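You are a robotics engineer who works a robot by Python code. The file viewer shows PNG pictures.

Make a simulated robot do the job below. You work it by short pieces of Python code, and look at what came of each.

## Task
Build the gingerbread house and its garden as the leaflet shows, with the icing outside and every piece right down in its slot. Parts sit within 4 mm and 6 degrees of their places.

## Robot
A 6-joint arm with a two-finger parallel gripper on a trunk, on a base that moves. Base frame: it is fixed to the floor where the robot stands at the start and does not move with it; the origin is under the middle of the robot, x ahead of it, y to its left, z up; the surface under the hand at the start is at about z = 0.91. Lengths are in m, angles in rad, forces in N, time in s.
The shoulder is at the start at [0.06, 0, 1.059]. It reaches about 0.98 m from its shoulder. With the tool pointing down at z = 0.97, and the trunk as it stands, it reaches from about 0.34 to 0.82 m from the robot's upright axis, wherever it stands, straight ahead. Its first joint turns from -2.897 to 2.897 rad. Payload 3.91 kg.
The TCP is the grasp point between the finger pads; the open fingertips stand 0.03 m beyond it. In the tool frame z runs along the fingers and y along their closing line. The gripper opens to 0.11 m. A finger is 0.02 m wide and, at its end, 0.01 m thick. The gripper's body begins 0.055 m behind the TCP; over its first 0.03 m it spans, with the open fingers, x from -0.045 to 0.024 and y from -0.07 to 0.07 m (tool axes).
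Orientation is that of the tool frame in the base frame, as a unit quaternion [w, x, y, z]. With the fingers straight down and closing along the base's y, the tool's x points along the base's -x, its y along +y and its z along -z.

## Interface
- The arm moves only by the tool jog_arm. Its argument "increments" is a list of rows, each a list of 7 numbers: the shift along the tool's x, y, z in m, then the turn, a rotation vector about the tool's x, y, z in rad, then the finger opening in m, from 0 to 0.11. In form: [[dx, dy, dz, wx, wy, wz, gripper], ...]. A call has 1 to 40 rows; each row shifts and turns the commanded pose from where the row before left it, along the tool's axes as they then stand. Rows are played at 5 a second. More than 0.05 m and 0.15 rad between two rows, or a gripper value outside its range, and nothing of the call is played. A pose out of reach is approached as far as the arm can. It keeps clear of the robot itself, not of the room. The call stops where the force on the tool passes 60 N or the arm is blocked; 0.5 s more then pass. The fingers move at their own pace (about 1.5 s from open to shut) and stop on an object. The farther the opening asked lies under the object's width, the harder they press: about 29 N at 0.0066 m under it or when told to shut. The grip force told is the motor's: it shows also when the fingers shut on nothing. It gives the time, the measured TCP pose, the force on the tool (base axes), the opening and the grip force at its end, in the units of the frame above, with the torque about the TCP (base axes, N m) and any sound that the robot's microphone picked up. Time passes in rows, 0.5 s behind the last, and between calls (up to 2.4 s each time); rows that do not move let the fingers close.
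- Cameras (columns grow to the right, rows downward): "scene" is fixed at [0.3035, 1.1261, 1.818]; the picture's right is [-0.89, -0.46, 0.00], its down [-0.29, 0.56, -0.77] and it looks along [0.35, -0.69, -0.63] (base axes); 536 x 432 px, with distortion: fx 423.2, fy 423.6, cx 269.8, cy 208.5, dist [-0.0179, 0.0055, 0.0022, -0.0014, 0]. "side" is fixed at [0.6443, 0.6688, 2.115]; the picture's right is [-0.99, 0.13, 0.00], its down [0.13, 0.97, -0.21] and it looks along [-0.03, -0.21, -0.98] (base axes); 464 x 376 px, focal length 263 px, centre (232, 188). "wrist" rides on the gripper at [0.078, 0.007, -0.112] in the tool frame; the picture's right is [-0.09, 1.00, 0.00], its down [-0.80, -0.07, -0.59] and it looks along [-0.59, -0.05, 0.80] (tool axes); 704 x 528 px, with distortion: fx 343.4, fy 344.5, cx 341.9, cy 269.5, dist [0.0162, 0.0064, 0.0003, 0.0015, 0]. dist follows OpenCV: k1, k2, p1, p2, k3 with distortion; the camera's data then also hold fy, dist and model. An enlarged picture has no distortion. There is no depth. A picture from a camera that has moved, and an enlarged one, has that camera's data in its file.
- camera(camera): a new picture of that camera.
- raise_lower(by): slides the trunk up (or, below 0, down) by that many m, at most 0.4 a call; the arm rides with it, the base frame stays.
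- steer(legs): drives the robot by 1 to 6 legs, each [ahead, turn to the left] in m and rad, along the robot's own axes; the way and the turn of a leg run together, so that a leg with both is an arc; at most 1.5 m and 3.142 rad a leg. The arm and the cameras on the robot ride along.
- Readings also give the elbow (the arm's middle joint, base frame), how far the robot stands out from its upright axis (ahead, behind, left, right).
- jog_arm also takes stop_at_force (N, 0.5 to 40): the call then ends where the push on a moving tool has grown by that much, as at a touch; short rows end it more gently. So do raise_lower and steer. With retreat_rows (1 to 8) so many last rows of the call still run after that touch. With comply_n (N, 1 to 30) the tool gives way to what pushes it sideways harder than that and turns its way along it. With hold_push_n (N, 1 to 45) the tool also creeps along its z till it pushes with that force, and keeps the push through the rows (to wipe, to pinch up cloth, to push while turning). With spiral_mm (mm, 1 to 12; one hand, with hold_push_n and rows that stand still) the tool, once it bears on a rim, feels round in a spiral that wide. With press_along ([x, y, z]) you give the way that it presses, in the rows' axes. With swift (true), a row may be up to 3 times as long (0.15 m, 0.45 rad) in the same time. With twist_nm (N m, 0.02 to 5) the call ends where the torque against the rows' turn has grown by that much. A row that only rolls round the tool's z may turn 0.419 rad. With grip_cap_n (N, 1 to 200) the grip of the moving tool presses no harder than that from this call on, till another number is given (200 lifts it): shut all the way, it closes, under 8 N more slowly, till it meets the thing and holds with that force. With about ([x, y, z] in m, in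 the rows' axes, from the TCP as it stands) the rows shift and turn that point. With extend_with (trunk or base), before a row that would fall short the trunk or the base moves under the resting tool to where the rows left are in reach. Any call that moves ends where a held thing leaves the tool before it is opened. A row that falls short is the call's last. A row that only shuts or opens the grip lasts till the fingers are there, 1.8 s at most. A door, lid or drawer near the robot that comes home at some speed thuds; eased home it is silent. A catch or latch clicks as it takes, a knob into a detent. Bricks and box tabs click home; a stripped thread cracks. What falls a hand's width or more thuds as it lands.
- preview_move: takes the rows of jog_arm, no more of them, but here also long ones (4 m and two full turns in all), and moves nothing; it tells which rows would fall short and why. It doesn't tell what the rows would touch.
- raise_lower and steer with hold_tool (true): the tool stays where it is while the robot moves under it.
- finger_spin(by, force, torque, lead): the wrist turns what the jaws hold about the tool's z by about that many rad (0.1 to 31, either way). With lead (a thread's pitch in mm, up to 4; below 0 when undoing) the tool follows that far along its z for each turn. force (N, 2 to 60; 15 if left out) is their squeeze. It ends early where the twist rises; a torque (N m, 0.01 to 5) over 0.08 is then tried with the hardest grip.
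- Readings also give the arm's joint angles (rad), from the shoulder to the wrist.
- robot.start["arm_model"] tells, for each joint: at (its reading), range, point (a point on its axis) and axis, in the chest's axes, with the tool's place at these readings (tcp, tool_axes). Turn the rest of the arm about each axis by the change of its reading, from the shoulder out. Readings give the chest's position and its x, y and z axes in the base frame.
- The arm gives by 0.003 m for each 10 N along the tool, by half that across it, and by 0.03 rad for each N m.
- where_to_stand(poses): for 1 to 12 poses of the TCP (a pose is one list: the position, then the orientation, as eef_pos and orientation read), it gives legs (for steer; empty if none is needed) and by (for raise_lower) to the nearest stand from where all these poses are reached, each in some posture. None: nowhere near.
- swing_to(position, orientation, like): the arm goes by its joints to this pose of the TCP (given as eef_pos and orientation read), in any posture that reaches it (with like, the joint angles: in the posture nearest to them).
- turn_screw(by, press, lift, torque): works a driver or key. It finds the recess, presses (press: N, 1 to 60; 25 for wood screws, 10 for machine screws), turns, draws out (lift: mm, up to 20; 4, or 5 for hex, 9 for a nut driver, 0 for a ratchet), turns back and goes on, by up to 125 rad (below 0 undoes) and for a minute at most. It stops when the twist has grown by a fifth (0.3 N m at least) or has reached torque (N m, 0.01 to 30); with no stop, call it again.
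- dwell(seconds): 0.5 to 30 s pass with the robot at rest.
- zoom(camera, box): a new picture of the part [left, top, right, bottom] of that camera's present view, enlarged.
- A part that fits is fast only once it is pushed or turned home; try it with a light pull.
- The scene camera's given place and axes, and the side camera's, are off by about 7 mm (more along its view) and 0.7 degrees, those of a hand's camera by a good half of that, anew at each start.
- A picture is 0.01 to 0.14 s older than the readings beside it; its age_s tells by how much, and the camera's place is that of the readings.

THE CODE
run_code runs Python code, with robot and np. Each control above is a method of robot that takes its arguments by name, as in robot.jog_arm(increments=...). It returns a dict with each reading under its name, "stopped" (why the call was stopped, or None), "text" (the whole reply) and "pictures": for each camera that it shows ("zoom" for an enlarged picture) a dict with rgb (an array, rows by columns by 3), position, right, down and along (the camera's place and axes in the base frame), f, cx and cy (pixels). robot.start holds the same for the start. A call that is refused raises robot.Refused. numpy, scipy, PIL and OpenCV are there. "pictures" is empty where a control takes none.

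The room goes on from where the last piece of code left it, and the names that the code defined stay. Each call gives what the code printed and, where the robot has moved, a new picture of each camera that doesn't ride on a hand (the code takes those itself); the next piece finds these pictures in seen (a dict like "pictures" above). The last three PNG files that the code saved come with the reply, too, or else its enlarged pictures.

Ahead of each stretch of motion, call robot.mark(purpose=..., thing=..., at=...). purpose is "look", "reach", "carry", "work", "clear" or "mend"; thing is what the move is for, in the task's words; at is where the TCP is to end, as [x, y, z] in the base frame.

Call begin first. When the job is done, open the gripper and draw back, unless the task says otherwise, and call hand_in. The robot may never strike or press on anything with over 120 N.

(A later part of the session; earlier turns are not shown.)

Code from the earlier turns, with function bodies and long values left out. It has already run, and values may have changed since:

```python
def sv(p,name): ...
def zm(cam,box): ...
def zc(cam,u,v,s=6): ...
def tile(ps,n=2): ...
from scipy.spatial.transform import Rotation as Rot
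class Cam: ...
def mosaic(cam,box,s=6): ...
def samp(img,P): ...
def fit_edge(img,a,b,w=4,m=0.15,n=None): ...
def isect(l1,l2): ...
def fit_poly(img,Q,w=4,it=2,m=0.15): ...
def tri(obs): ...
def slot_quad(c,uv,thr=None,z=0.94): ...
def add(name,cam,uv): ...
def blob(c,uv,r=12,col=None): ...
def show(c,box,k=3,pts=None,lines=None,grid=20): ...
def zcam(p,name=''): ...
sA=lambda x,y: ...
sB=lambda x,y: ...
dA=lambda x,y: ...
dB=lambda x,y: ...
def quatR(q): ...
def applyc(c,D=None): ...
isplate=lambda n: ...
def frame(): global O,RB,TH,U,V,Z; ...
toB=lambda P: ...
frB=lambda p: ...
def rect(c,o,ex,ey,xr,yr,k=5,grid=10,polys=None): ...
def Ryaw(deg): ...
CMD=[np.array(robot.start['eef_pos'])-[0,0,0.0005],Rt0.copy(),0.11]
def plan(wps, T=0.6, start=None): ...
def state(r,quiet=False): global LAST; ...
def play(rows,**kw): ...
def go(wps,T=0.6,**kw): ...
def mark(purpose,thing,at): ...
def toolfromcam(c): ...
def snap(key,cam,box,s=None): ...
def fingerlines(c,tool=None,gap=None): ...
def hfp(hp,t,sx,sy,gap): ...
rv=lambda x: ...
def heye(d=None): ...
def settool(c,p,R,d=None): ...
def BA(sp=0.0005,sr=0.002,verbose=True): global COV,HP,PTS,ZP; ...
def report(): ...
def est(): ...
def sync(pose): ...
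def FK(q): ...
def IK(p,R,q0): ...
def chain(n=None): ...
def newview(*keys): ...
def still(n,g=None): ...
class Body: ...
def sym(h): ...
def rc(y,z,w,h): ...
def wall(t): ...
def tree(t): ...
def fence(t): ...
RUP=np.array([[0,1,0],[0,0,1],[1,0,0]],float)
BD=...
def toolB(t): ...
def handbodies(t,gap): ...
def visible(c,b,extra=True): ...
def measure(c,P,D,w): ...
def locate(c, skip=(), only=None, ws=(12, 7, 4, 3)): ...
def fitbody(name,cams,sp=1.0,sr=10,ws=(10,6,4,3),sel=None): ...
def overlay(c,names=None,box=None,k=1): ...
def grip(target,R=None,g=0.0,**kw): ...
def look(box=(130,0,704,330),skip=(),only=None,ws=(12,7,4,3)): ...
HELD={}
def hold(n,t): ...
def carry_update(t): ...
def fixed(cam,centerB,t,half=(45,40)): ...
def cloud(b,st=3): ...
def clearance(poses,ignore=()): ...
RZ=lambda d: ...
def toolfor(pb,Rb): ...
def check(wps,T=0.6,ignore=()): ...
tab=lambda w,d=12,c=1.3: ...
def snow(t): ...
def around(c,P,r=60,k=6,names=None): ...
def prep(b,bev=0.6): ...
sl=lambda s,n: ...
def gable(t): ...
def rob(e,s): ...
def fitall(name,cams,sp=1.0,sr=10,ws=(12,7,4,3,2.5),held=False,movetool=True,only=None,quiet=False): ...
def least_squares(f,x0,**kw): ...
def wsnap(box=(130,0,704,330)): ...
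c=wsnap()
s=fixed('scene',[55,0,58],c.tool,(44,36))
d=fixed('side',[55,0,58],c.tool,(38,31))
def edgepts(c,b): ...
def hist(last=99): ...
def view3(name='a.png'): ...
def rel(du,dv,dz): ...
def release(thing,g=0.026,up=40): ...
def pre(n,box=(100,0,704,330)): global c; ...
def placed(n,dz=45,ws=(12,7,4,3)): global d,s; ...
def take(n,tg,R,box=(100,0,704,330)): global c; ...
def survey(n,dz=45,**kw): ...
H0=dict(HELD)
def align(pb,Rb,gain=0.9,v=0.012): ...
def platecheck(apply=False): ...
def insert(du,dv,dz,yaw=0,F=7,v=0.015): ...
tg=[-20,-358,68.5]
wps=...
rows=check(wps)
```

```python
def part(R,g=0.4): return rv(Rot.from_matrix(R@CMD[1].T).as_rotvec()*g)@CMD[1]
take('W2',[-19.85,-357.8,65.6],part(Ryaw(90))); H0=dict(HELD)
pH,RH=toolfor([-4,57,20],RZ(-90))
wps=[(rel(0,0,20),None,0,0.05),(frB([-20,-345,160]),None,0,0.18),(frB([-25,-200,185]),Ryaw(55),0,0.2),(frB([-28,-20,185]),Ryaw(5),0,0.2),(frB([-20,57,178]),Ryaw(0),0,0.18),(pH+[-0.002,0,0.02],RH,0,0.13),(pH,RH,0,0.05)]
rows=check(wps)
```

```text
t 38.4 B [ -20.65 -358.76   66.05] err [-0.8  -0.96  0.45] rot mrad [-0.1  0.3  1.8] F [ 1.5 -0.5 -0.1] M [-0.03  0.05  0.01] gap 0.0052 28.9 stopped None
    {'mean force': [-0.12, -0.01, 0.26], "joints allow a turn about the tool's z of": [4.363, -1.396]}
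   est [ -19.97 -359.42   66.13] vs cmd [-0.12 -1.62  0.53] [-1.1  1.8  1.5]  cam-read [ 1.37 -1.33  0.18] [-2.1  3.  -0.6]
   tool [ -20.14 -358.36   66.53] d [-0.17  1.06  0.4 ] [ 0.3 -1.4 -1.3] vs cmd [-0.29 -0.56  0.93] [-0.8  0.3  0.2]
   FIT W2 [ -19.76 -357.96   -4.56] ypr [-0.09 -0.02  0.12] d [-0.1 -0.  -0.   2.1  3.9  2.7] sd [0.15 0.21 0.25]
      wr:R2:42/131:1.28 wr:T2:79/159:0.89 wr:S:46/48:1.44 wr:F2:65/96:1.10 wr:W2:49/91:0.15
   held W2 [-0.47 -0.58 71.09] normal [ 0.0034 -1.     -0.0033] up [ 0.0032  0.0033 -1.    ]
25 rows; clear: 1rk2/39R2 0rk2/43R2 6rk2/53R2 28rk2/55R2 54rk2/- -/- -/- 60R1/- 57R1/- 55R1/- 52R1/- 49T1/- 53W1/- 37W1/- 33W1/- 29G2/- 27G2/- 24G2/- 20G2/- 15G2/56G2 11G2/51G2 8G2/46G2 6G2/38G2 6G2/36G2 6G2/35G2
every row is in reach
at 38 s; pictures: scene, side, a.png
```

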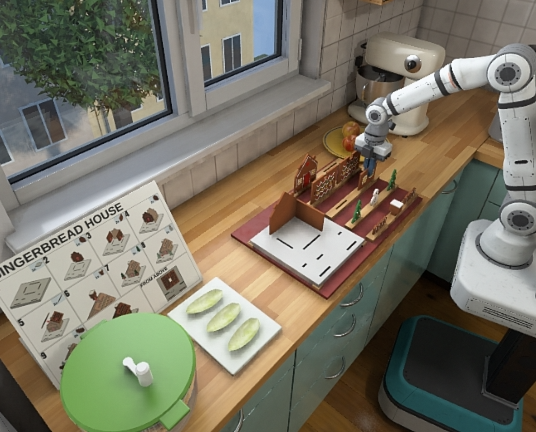

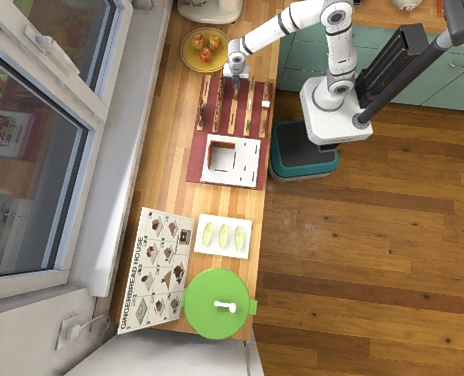

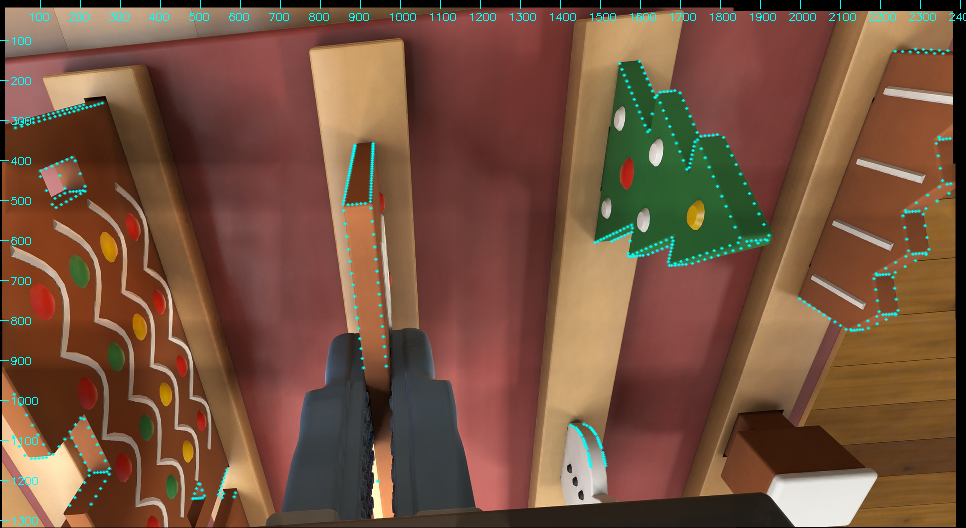

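```python
mark('carry','left side wall',toolfor([0,57,0.5],RZ(-90))[0])
play(rows+still(1))
survey('W2',30,box=(40,0,644,330))
```

```text
t 43.7 B [-3.34 58.38 92.05] err [0.91 1.03 0.95] rot mrad [-1.  -4.9  3.4] F [-0.7 -0.3 -0.4] M [-0.01 -0.01 -0.01] gap 0.0052 28.5 stopped None
    {"joints allow a turn about the tool's z of": [2.094, -3.665]}
   est [-2.71 58.69 91.21] vs cmd [1.54 1.34 0.12] [-2.2 -4.2  2.9]  cam-read [ 1.27  0.62 -1.67] [-2.4  1.3 -1.2]
   tool [-3.64 58.51 91.34] d [-0.94 -0.18  0.13] [ 0.1  0.5 -1. ] vs cmd [0.61 1.16 0.25] [-2.1 -3.7  1.9]
   FIT W2 [-3.12 58.26 20.42] ypr [-89.72   0.04   0.21] d [-0.   0.1 -0.2 -2.8 -0.  -3.1] sd [0.14 0.09 0.36]
   in hand [-0.48 -0.33 70.92] normal [ 0.0003 -1.     -0.0004] up [ 0.0032  0.0004 -1.    ]
      wr:plate:180/180:0.24 wr:R1:24/28:0.82 wr:W1:79/149:0.78 wr:W2:54/100:0.09 sc:W2:99/135:0.28 si:W2:94/98:0.70
at 44 s; pictures: scene, side, a.png
```

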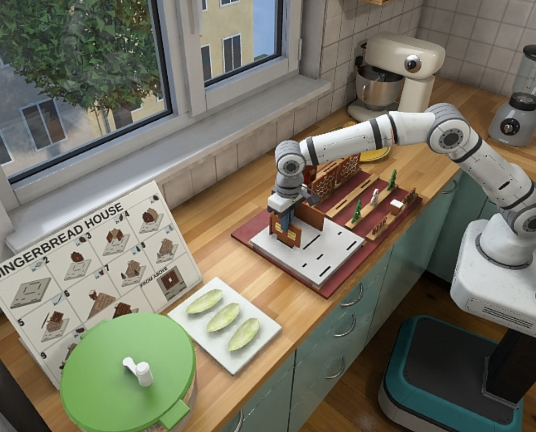

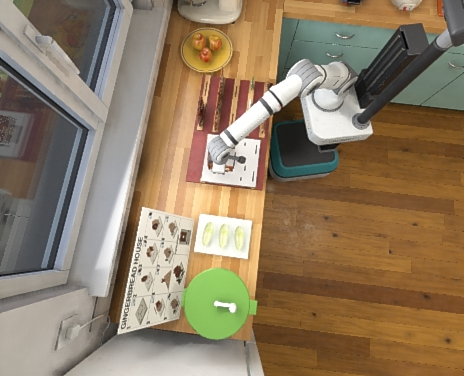

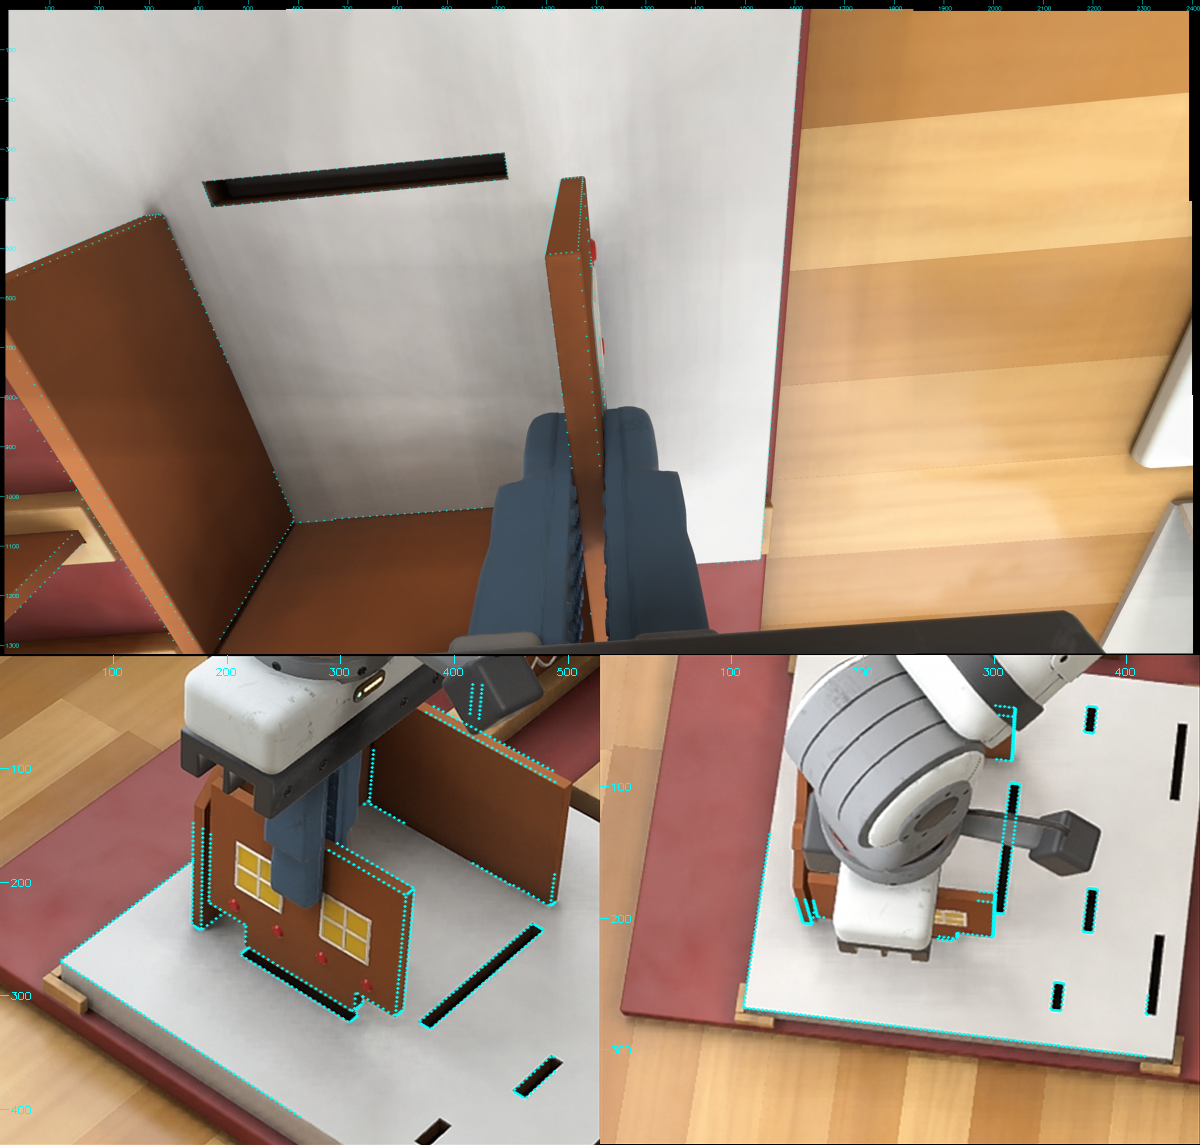

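```python
def align(pb,Rb,gain=0.88,gr=0.45,v=0.012):
    (n,(a,A)),=HELD.items(); carry_update(CMD[:2]); b=BD[n]
    p,R=toolfor(b.p+gain*(np.array(pb)-b.p),rv(Rot.from_matrix(Rb@b.R.T).as_rotvec()*gr)@b.R)
    rows,_=plan([(p,R,None,v)],T=0.2); return play(rows+still(1))
H0=dict(HELD)
align([0,57,13.8],RZ(-90))
survey('W2',30,box=(40,0,644,330))
```

```text
t 44.8 B [-0.57 57.65 85.45] err [ 0.2   0.22 -0.07] rot mrad [ 1.4 -2.9  3.8] F [ 0.4 -0.4 -0.3] M [-0.01  0.02  0.02] gap 0.0052 29.3 stopped None
    {"joints allow a turn about the tool's z of": [2.094, -3.665]}
   est [-0.21 57.58 85.19] vs cmd [ 0.57  0.16 -0.32] [ 0.6 -1.4  2.4]  cam-read [ 0.73 -0.13 -0.51] [-1.7  3.  -2.9]
   tool [-0.57 57.46 84.99] d [-0.36 -0.12 -0.2 ] [ 0.8  0.3 -0.1] vs cmd [ 0.21  0.04 -0.52] [ 1.4 -1.   2.3]
   FIT W2 [-0.16 57.47 13.56] ypr [-89.56   0.22  -0.02] d [-0.1  0.1  0.5 -2.1  3.4 -2.6] sd [0.13 0.1  0.34]
   in hand [-0.42 -0.15 71.43] normal [-0.0024 -1.      0.0016] up [-0.0002 -0.0016 -1.    ]
      wr:plate:189/189:0.32 wr:R1:18/22:1.09 wr:W1:74/135:1.30 wr:W2:55/101:0.29 sc:W2:108/135:0.62 si:W2:99/99:0.32
at 45 s; pictures: scene, side, a.png
```

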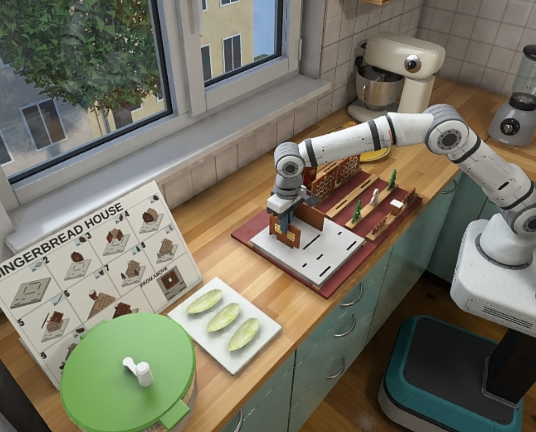

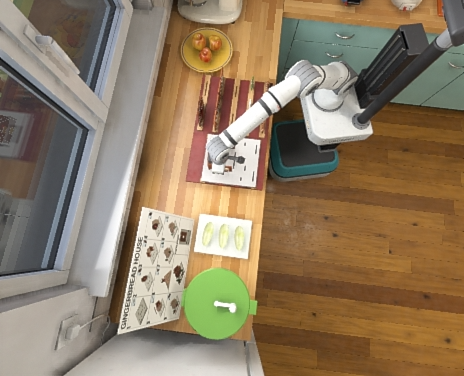

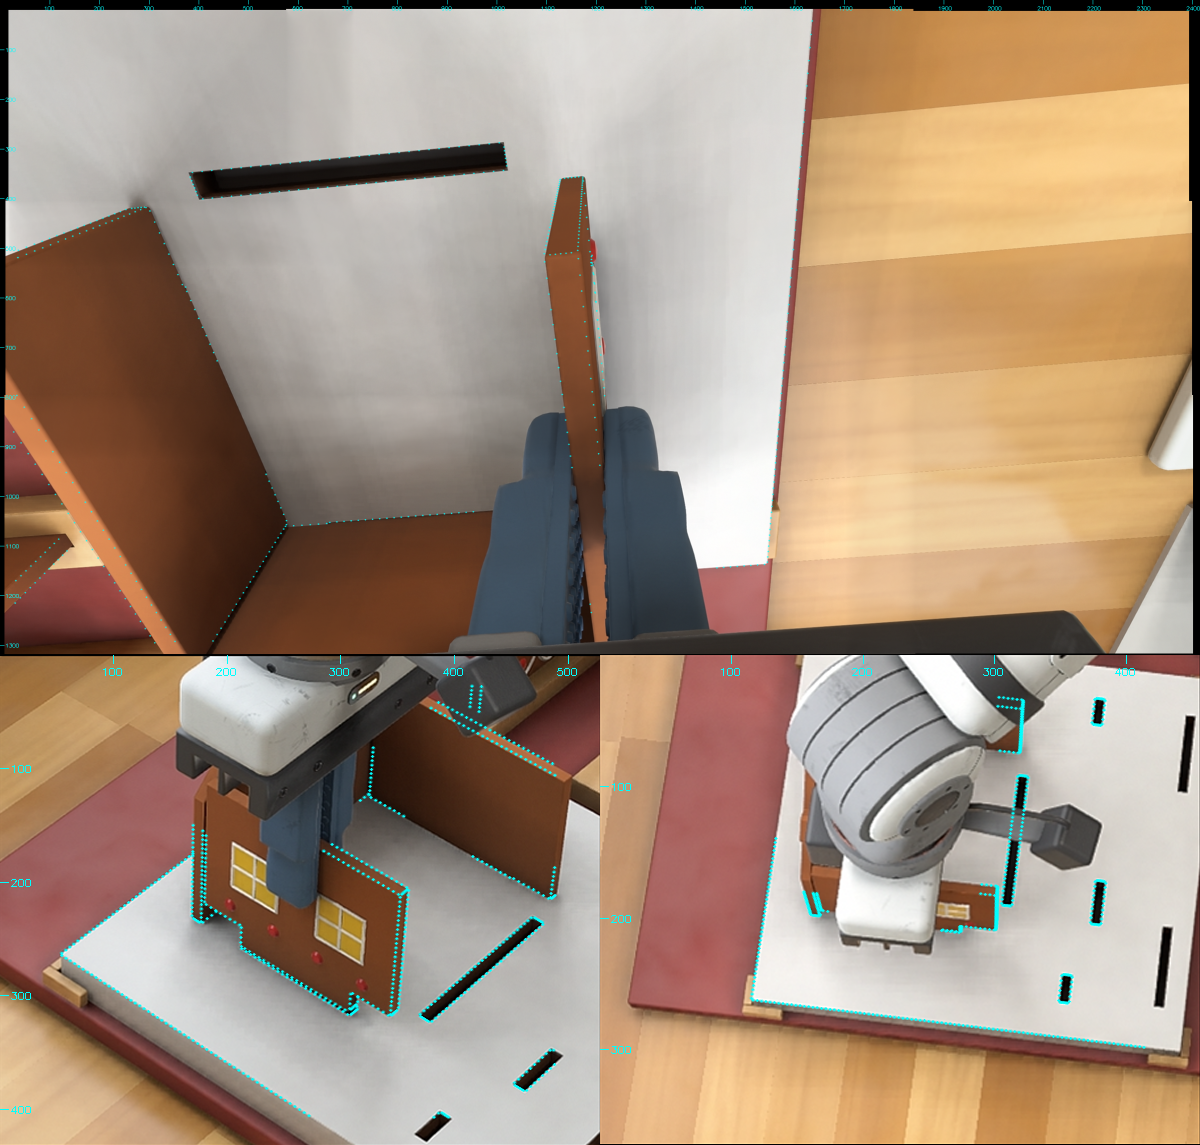

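```python
def insert(du,dv,dz,yaw=0,F=7,v=0.015):
    R=rv([0,0,yaw/1000])@CMD[1]
    r1,P=plan([(rel(du,dv,-0.2),R,None,0.02)],T=0.02); r2_,_=plan([(rel(du,dv,-1.5),None,None,0.006),(rel(du,dv,-dz),None,None,v)],T=0.1,start=list(P[-1]))
    return play(r1+r2_,stop_at_force=F)
insert(0.2,-0.5,15.5,yaw=-4)
survey('W2',30,box=(40,0,644,330))
```

```text
t 46.7 B [-1.69 57.15 70.75] err [-1.32  0.19  1.25] rot mrad [ 2.1 -1.6 -4.4] F [1.9 1.4 1.8] M [ 0.12 -0.02  0.03] gap 0.0052 28.3 stopped None
    {"joints allow a turn about the tool's z of": [2.094, -3.665]}
   est [-1.63 56.74 71.05] vs cmd [-1.26 -0.22  1.56] [ 2.2 -1.8 -3.3]  cam-read [ 0.12 -0.83  0.62] [ 0.2 -0.4  2.2]
   tool [-1.17 56.55 72.02] d [ 0.46 -0.19  0.97] [ 0.5 -0.4 -0.2] vs cmd [-0.8  -0.41  2.53] [ 2.7 -2.2 -3.4]
   FIT W2 [-0.66 56.8   0.6 ] ypr [-89.99   0.43   0.07] d [-0.1  0.1  0.5 -3.1  4.1 -2.6] sd [0.13 0.1  0.35]
   in hand [-0.36 -0.09 71.43] normal [-0.0024 -1.      0.0027] up [-0.0009 -0.0027 -1.    ]
      wr:plate:193/194:0.30 wr:R1:10/14:1.11 wr:W1:46/94:0.95 wr:W2:52/94:0.16 sc:W2:113/126:0.31 si:W2:95/96:0.56
at 47 s; pictures: scene, side, a.png
```

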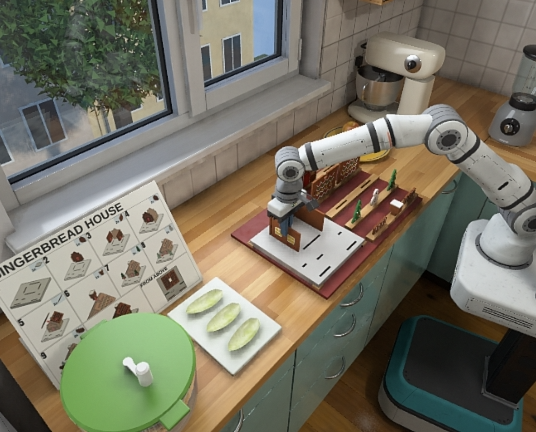

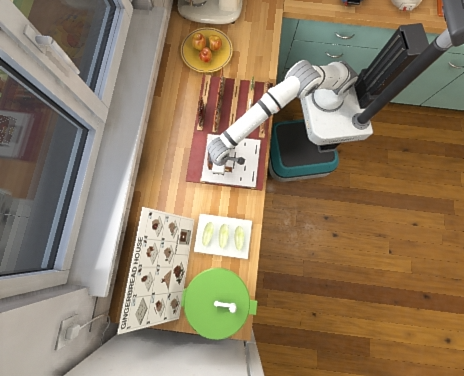

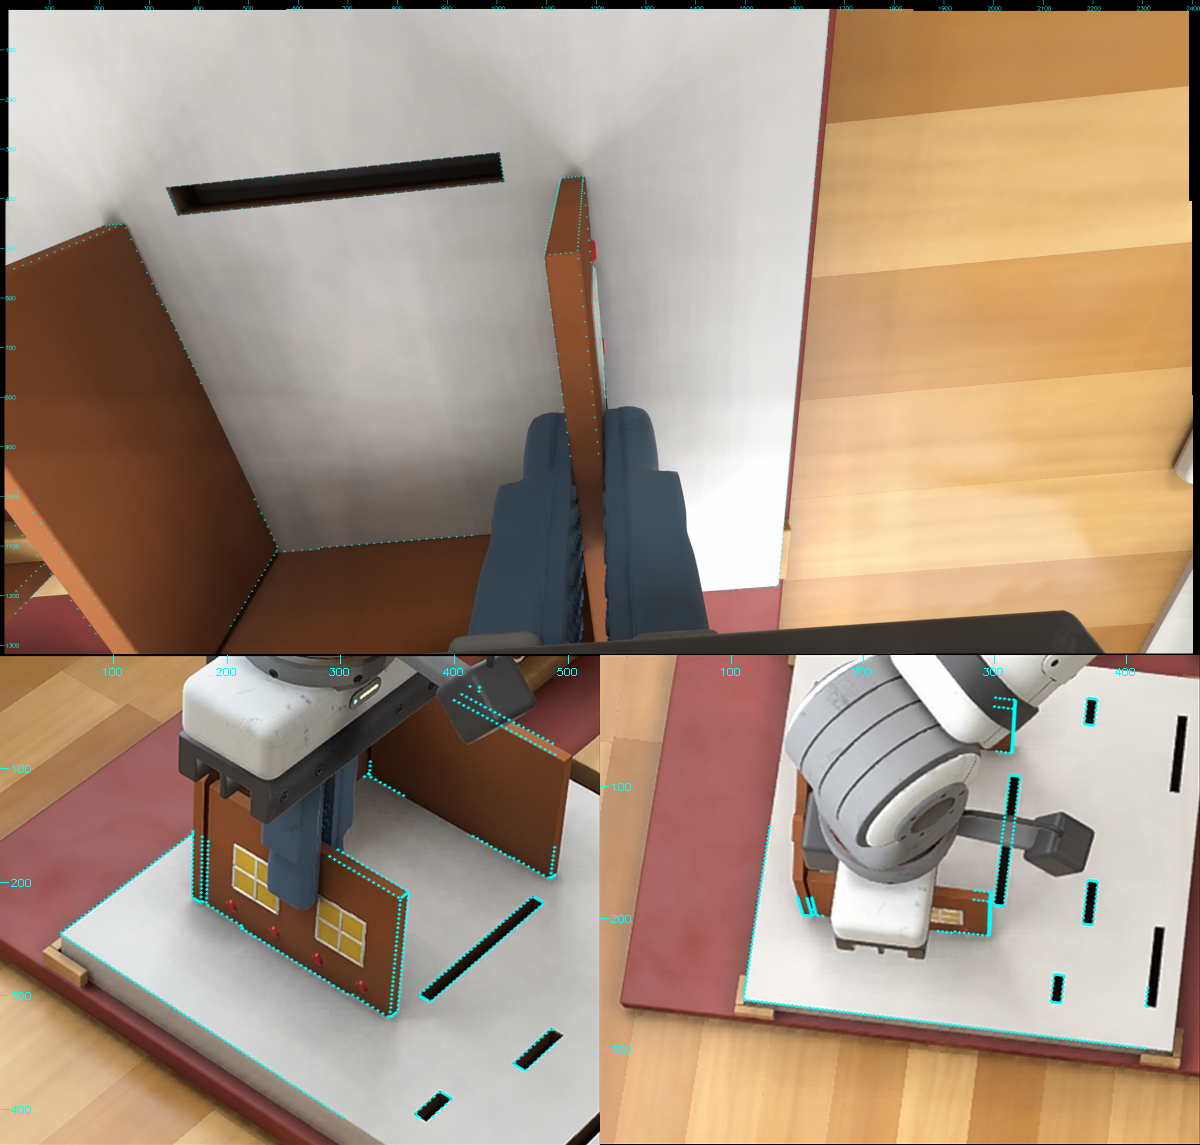

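```python
release('left side wall'); sync(est())
tg=[130,-208.1,122.7]
wps=[(rel(0,0,45),None,0.026,0.12),(frB([0,45,185]),Ryaw(-10),None,0.2),(frB([125,-200,200]),Ryaw(-85),None,0.2),(frB([130,-208.1,168]),Ryaw(-90),None,0.12),(frB([130,-208.1,145]),None,None,0.12),(frB(tg),None,0.018,0.06)]
rows=check(wps)
```

```text
t 47.6 B [-1.17 56.77 71.15] err [-0.    0.22 -0.88] rot mrad [-0.6  0.6 -0.9] F [-0.1  0.1 -0.2] M [-0.06 -0.01  0.02] gap 0.0266 0.2 stopped None
    {'mean force': [0.6, 0.25, 1.06], "joints allow a turn about the tool's z of": [2.094, -3.665]}
   est [-1.47 57.21 70.35] vs cmd [-0.3   0.67 -1.67] [-0.6  0.5 -0.8]  cam-read [-0.6   0.89 -1.59] [ 0.  -0.3  0.3]
21 rows; clear: /9W2 /8W2 /12W2 /38W2 /45G2 /42G2 /33G2 /28G2 /37G2 /58G2 /- /- /- /50G1 /37G1 /23G1 /9G1 /8G1 /6G1 /5G1 /5G1
every row is in reach
at 48 s; pictures: scene, side
```

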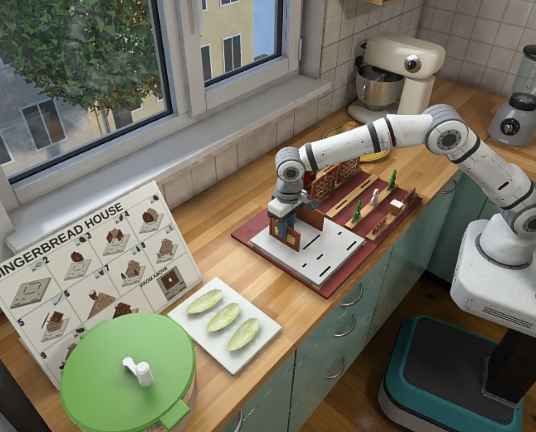

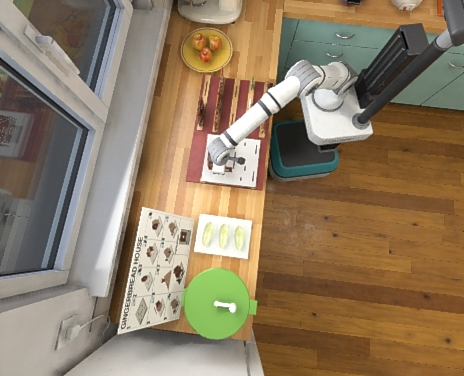

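```python
mark('reach','front gable wall',frB(tg)); play(rows+still(1,0.018))
pre('G1',box=(0,0,604,330)); placed('W2',30,ws=(24,16,10,6,4))
```

```text
t 52.2 B [ 131.08 -207.12  122.75] err [1.08 0.98 0.05] rot mrad [-5.1  6.5 -2.2] F [ 0.3 -0.2  0.4] M [-0.01 -0.02  0.  ] gap 0.0179 0.0 stopped None
    {"joints allow a turn about the tool's z of": [1.047, -4.887]}
   est [ 130.91 -207.49  122.52] vs cmd [ 0.91  0.61 -0.18] [-5.8  6.1 -1.2]  cam-read [-0.34 -0.75 -0.45] [-1.4 -0.7  2.1]
   tool [ 131.68 -207.88  122.8 ] d [ 0.77 -0.39  0.28] [-2.2 -0.1 -0.5] vs cmd [1.68 0.22 0.1 ] [-8.   6.  -1.7]
      wr:plate:17/17:0.14 wr:G1:189/293:1.05 wr:R1:179/291:0.66 wr:R2:20/26:2.25 wr:S:134/183:0.69
   FIT W2 [-0.39 57.37  0.66] ypr [-89.7    0.71   0.2 ] d [ 0.3  0.6  0.1  4.8 -2.2  5. ] sd [0.18 0.21 0.25]
      sc:W2:168/193:0.51 si:W2:192/193:0.34
at 52 s; pictures: scene, side, a.png, b.png
```

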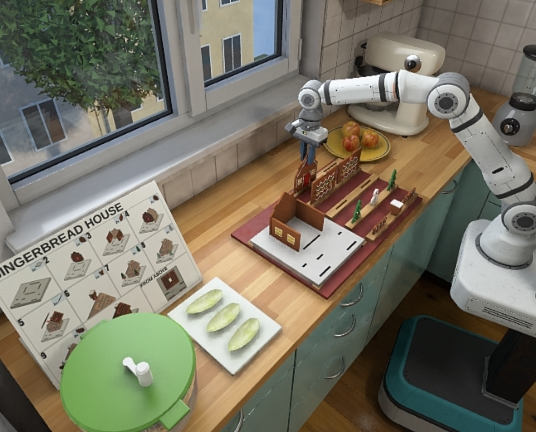

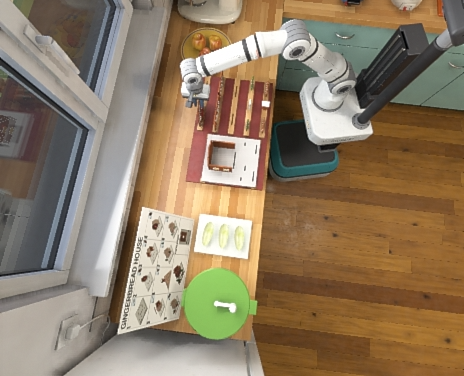

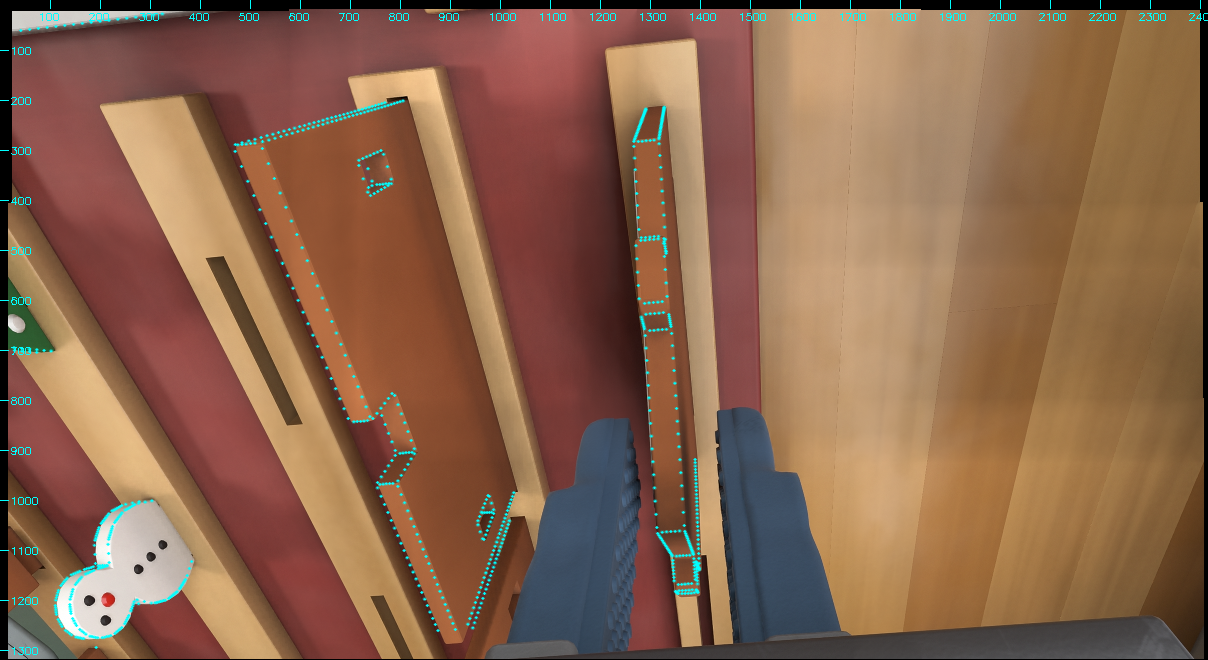

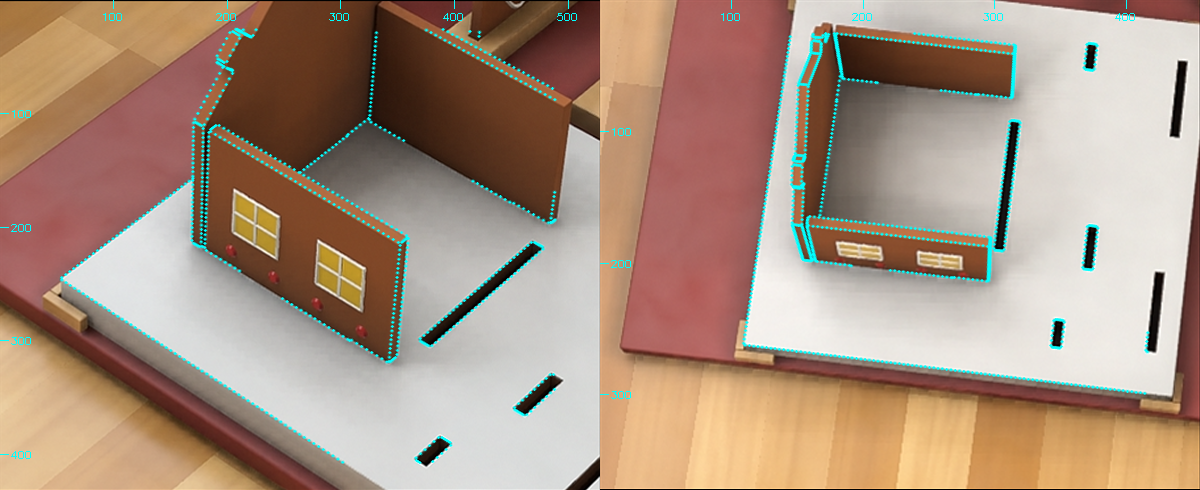

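```python
take('G1',[130.4,-208.1,122.8],part(Ryaw(-90),0.5),box=(0,0,604,330)); H0=dict(HELD)
pH,RH=toolfor([-59.5,0,20],RZ(0))
wps=[(rel(0,0,20),None,0,0.05),(frB([122,-205,255]),None,0,0.2),(frB([-70,-30,245]),None,0,0.2),(frB([-70,0,190]),RH,0,0.16),(pH+[-0.002,0,0.018],RH,0,0.12),(pH,RH,0,0.05)]
rows=check(wps)
```

```text
t 53.5 B [ 130.04 -208.72  123.05] err [-0.36 -0.62  0.25] rot mrad [ 5.2 -1.4 -1.4] F [-0.3 -1.  -0.5] M [0.01 0.03 0.  ] gap 0.0051 28.7 stopped None
    {'mean force': [0.0, 0.44, -0.15], "joints allow a turn about the tool's z of": [1.047, -4.887]}
   est [ 130.02 -208.87  122.34] vs cmd [-0.38 -0.77 -0.46] [ 4.8 -1.3 -1.2]  cam-read [-0.05 -0.29 -1.41] [-0.9  0.2  0.3]
   tool [ 130.48 -209.17  121.8 ] d [ 0.47 -0.3  -0.54] [-2.1 -0.3 -0.1] vs cmd [ 0.08 -1.07 -1.  ] [ 2.6 -1.6 -1.3]
   FIT G1 [ 130.   -208.01   -5.19] ypr [-0.08  0.09 -0.1 ] d [-0.2  0.2  0.1 -0.2 -0.8  1.9] sd [0.16 0.2  0.23]
      wr:plate:15/15:0.10 wr:R1:219/292:1.06 wr:R2:57/76:1.26 wr:S:146/183:1.31 wr:G1:146/175:0.66
   held G1 [  1.33  -0.31 126.99] normal [0.0007 1.     0.0002] up [ 0.0003  0.0002 -1.    ]
20 rows; clear: 1rk0/59R1 1rk0/- 5rk0/- 28rk0/- 59rk0/- 59R1/- 51R1/- 38R1/- 30R1/- 37G2/- 40W1/- 39W1/- 31W1/- 20W1/- 15W1/- 11W1/- 8W1/- 6W1/- 5W1/- 5W1/-
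every row is in reach
at 54 s; pictures: scene, side, a.png
```

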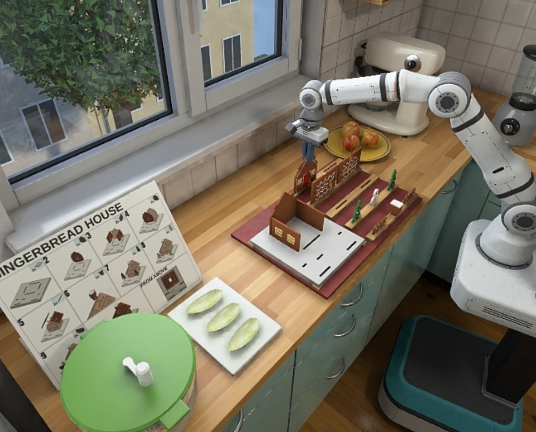

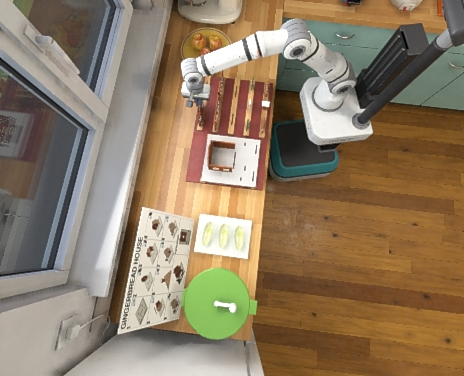

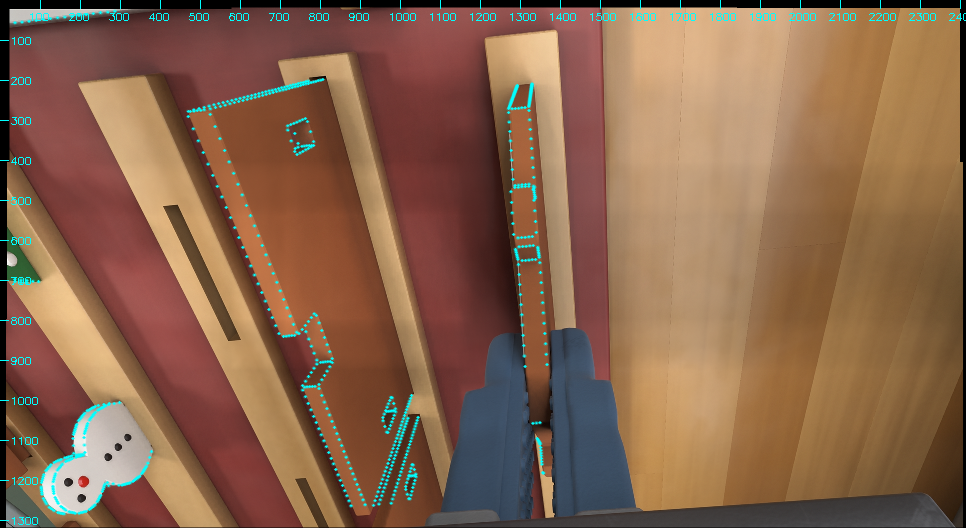

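```python
mark('carry','front gable wall',toolfor([-55,0,0.5],RZ(0))[0])
play(rows+still(1))
survey('G1',55,box=(40,0,644,330))
```

```text
t 58.1 B [-58.47  -1.53 147.75] err [ 0.74 -0.15  0.76] rot mrad [ 0.9  1.7 -1.5] F [-0.1  0.3 -0.6] M [ 0.    0.02 -0.01] gap 0.0051 29.2 stopped None
    {"joints allow a turn about the tool's z of": [0.698, -5.236]}
   est [-58.91  -1.12 147.39] vs cmd [0.3  0.25 0.4 ] [ 1.7  0.9 -0.7]  cam-read [-0.88  0.82 -0.72] [ 1.5 -1.7  1.6]
   tool [-59.02  -1.1  148.03] d [-0.11  0.02  0.65] [-3.8  1.4 -1.1] vs cmd [0.19 0.27 1.05] [-2.1  2.2 -1.9]
   FIT G1 [-59.36   0.25  20.84] ypr [-0.22 -0.01  0.01] d [ 0.  -0.   0.2 -2.4  2.2  2.1] sd [0.11 0.05 0.2 ]
   in hand [  1.58  -0.09 127.19] normal [-0.0014  1.     -0.0022] up [-0.0019 -0.0022 -1.    ]
      wr:plate:380/380:0.43 wr:G2:231/292:1.15 wr:R1:13/22:0.67 wr:W1:66/105:0.89 wr:W2:98/148:1.00 wr:F1:12/12:1.51 wr:G1:135/192:0.45 sc:G1:230/237:0.48 si:G1:143/159:0.67
at 58 s; pictures: scene, side, a.png
```

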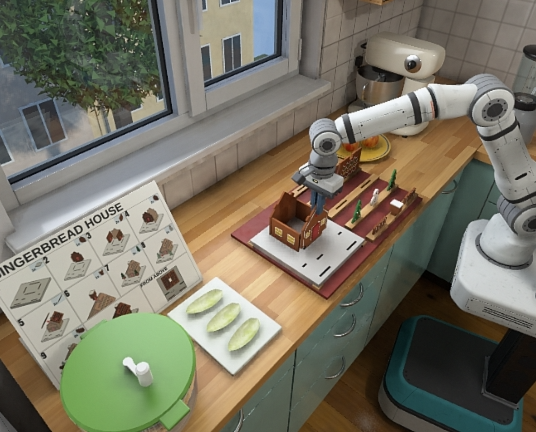

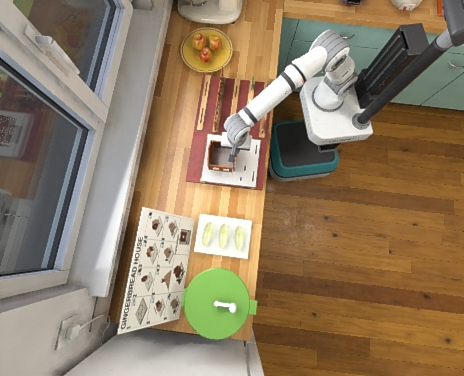

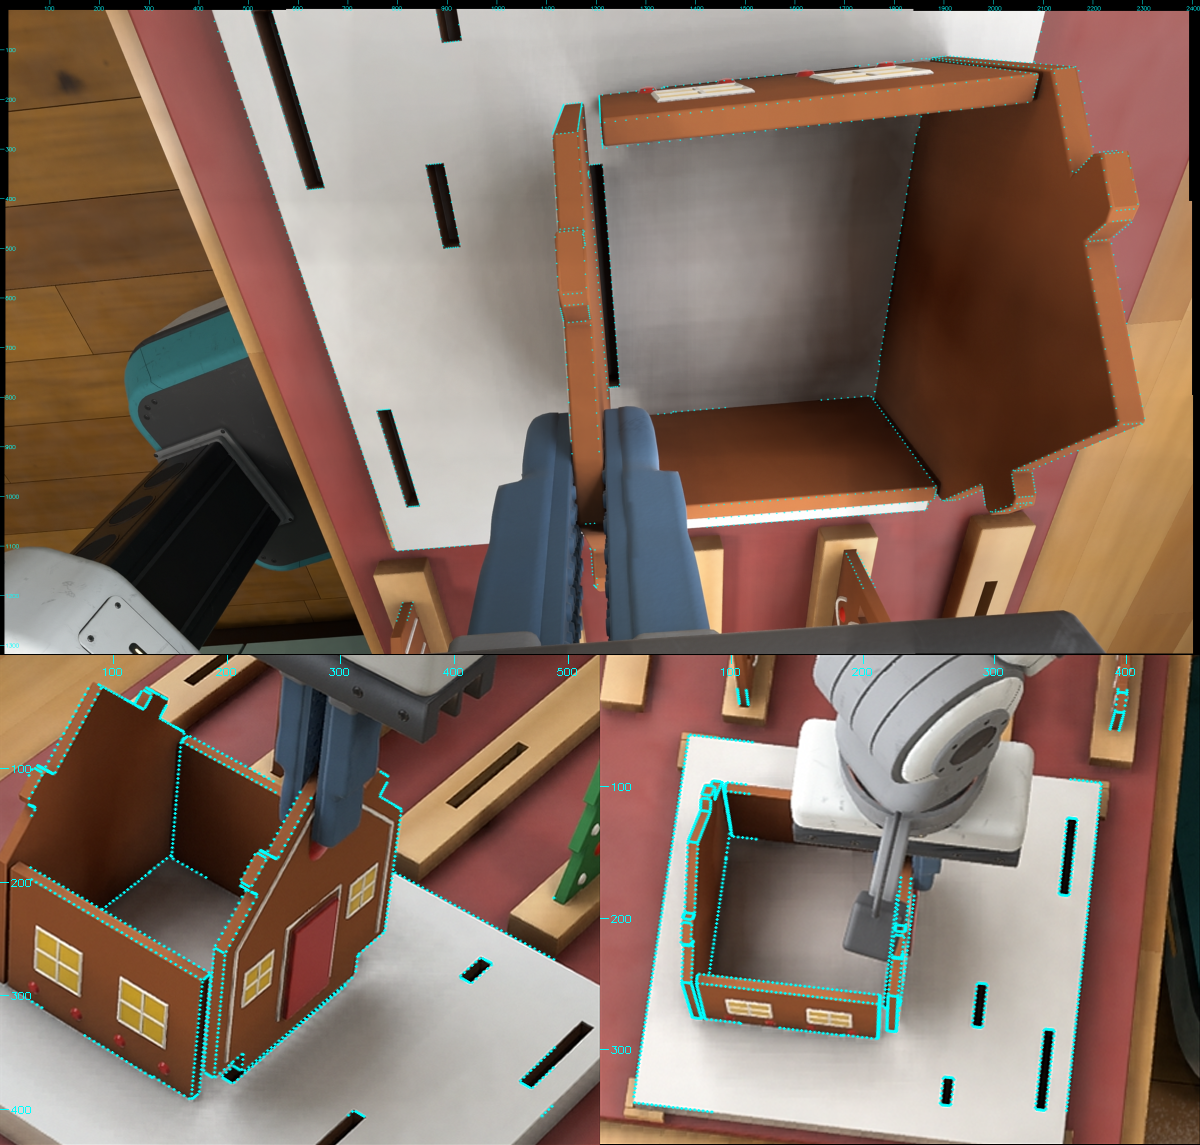

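```python
fitall('G2',[c,s,d],sp=0.4,sr=10,ws=(6,4,3),movetool=False)
H0=dict(HELD)
align([-55,0.3,14.0],RZ(0))
survey('G1',55,box=(40,0,644,330))
```

```text
FIT G2 [54.75  0.56  0.76] ypr [179.79  -0.29   0.08] d [-0.1 -0.   0.3 -2.1  1.2  0.9] sd [0.12 0.07 0.13]
      wr:G2:233/292:0.60 sc:G2:162/165:0.68 si:G2:308/315:0.49
t 59.4 B [-54.93  -1.24 141.35] err [ 0.24 -0.19 -0.67] rot mrad [ 3.1 -0.6 -1.5] F [-0.1 -0.1 -1.4] M [0.01 0.02 0.01] gap 0.0051 28.9 stopped None
    {"joints allow a turn about the tool's z of": [0.698, -5.236]}
   est [-54.89  -1.08 141.45] vs cmd [ 0.28 -0.03 -0.56] [ 2.3 -1.9 -1.5]  cam-read [0.08 0.32 0.22] [-1.6 -2.7 -0. ]
   tool [-55.35  -0.59 141.63] d [-0.46  0.49  0.17] [-2.6  1.4 -0.2] vs cmd [-0.18  0.46 -0.39] [-0.3 -0.5 -1.7]
   FIT G1 [-55.69   0.73  14.36] ypr [-0.27 -0.04  0.02] d [-0.1 -0.1  0.1 -0.   0.6  1. ] sd [0.11 0.06 0.19]
   in hand [  1.59  -0.13 127.26] normal [-0.0024  1.     -0.0023] up [-0.0026 -0.0023 -1.    ]
      wr:plate:376/378:0.40 wr:G2:212/292:0.62 wr:R1:12/20:0.79 wr:W1:66/101:1.10 wr:W2:105/159:0.98 wr:F1:10/10:1.70 wr:G1:147/195:0.61 sc:G1:233/240:0.44 si:G1:140/159:0.64
at 59 s; pictures: scene, side, a.png
```

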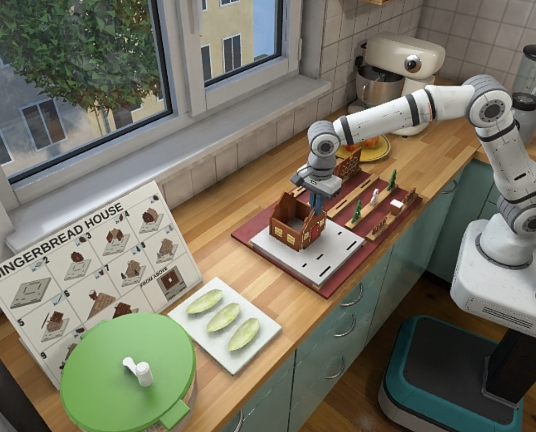

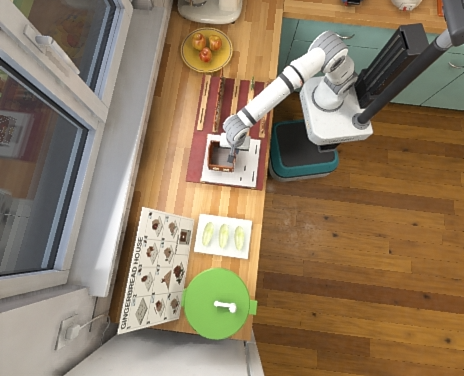

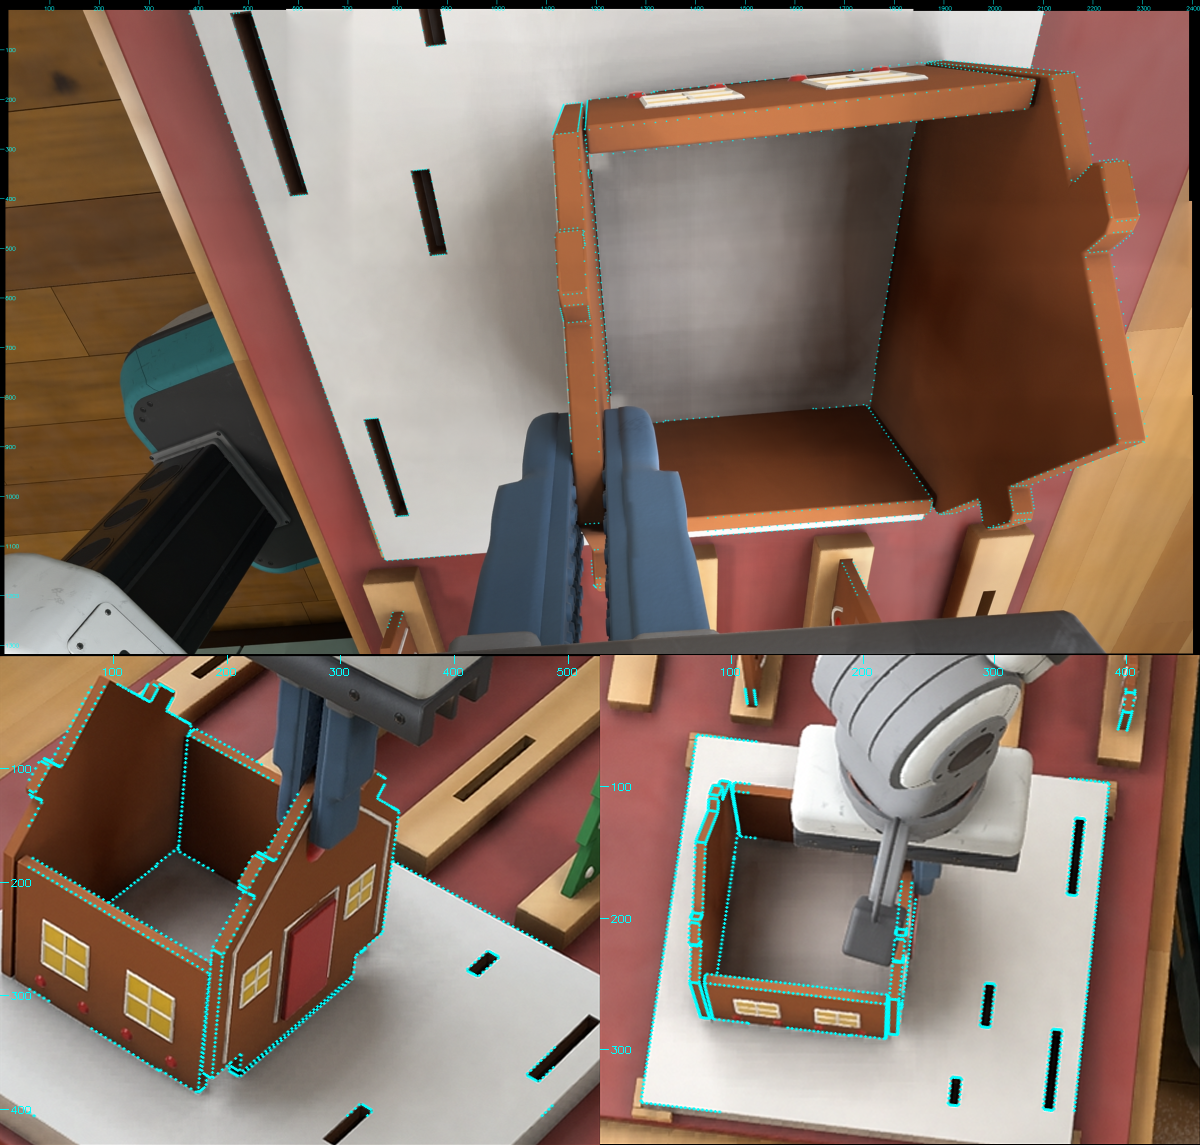

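```python
insert(0.7,-0.5,16.3,yaw=2.5)
survey('G1',55,box=(40,0,644,330))
```

```text
t 61.3 B [-56.55  -1.34 127.25] err [-1.9  -0.26  1.92] rot mrad [ 2.5 -4.4  6.1] F [1.1 0.5 3.3] M [ 0.01 -0.09 -0.08] gap 0.0051 29.0 stopped None
    {"joints allow a turn about the tool's z of": [0.698, -5.236]}
   est [-56.28  -1.57 127.51] vs cmd [-1.63 -0.48  2.18] [ 2.7 -3.8  5.2]  cam-read [ 0.54 -0.45  0.53] [ 0.4  1.3 -1.8]
   tool [-55.63  -1.21 128.25] d [0.65 0.36 0.74] [-1.7  2.  -0.7] vs cmd [-0.98 -0.13  2.93] [ 1.  -1.7  4.5]
   FIT G1 [-55.59   0.05   1.13] ypr [ 0.06 -0.19 -0.05] d [-0.   0.  -0.1 -0.9 -1.5  2.2] sd [0.11 0.05 0.18]
   in hand [  1.41   0.04 127.12] normal [-0.0036  1.     -0.0031] up [-0.0004 -0.0031 -1.    ]
      wr:plate:327/328:0.53 wr:G2:197/278:0.53 wr:W1:46/102:1.01 wr:W2:100/160:1.03 wr:G1:138/187:0.50 sc:G1:233/235:0.60 si:G1:132/157:0.43
at 61 s; pictures: scene, side, a.png
```

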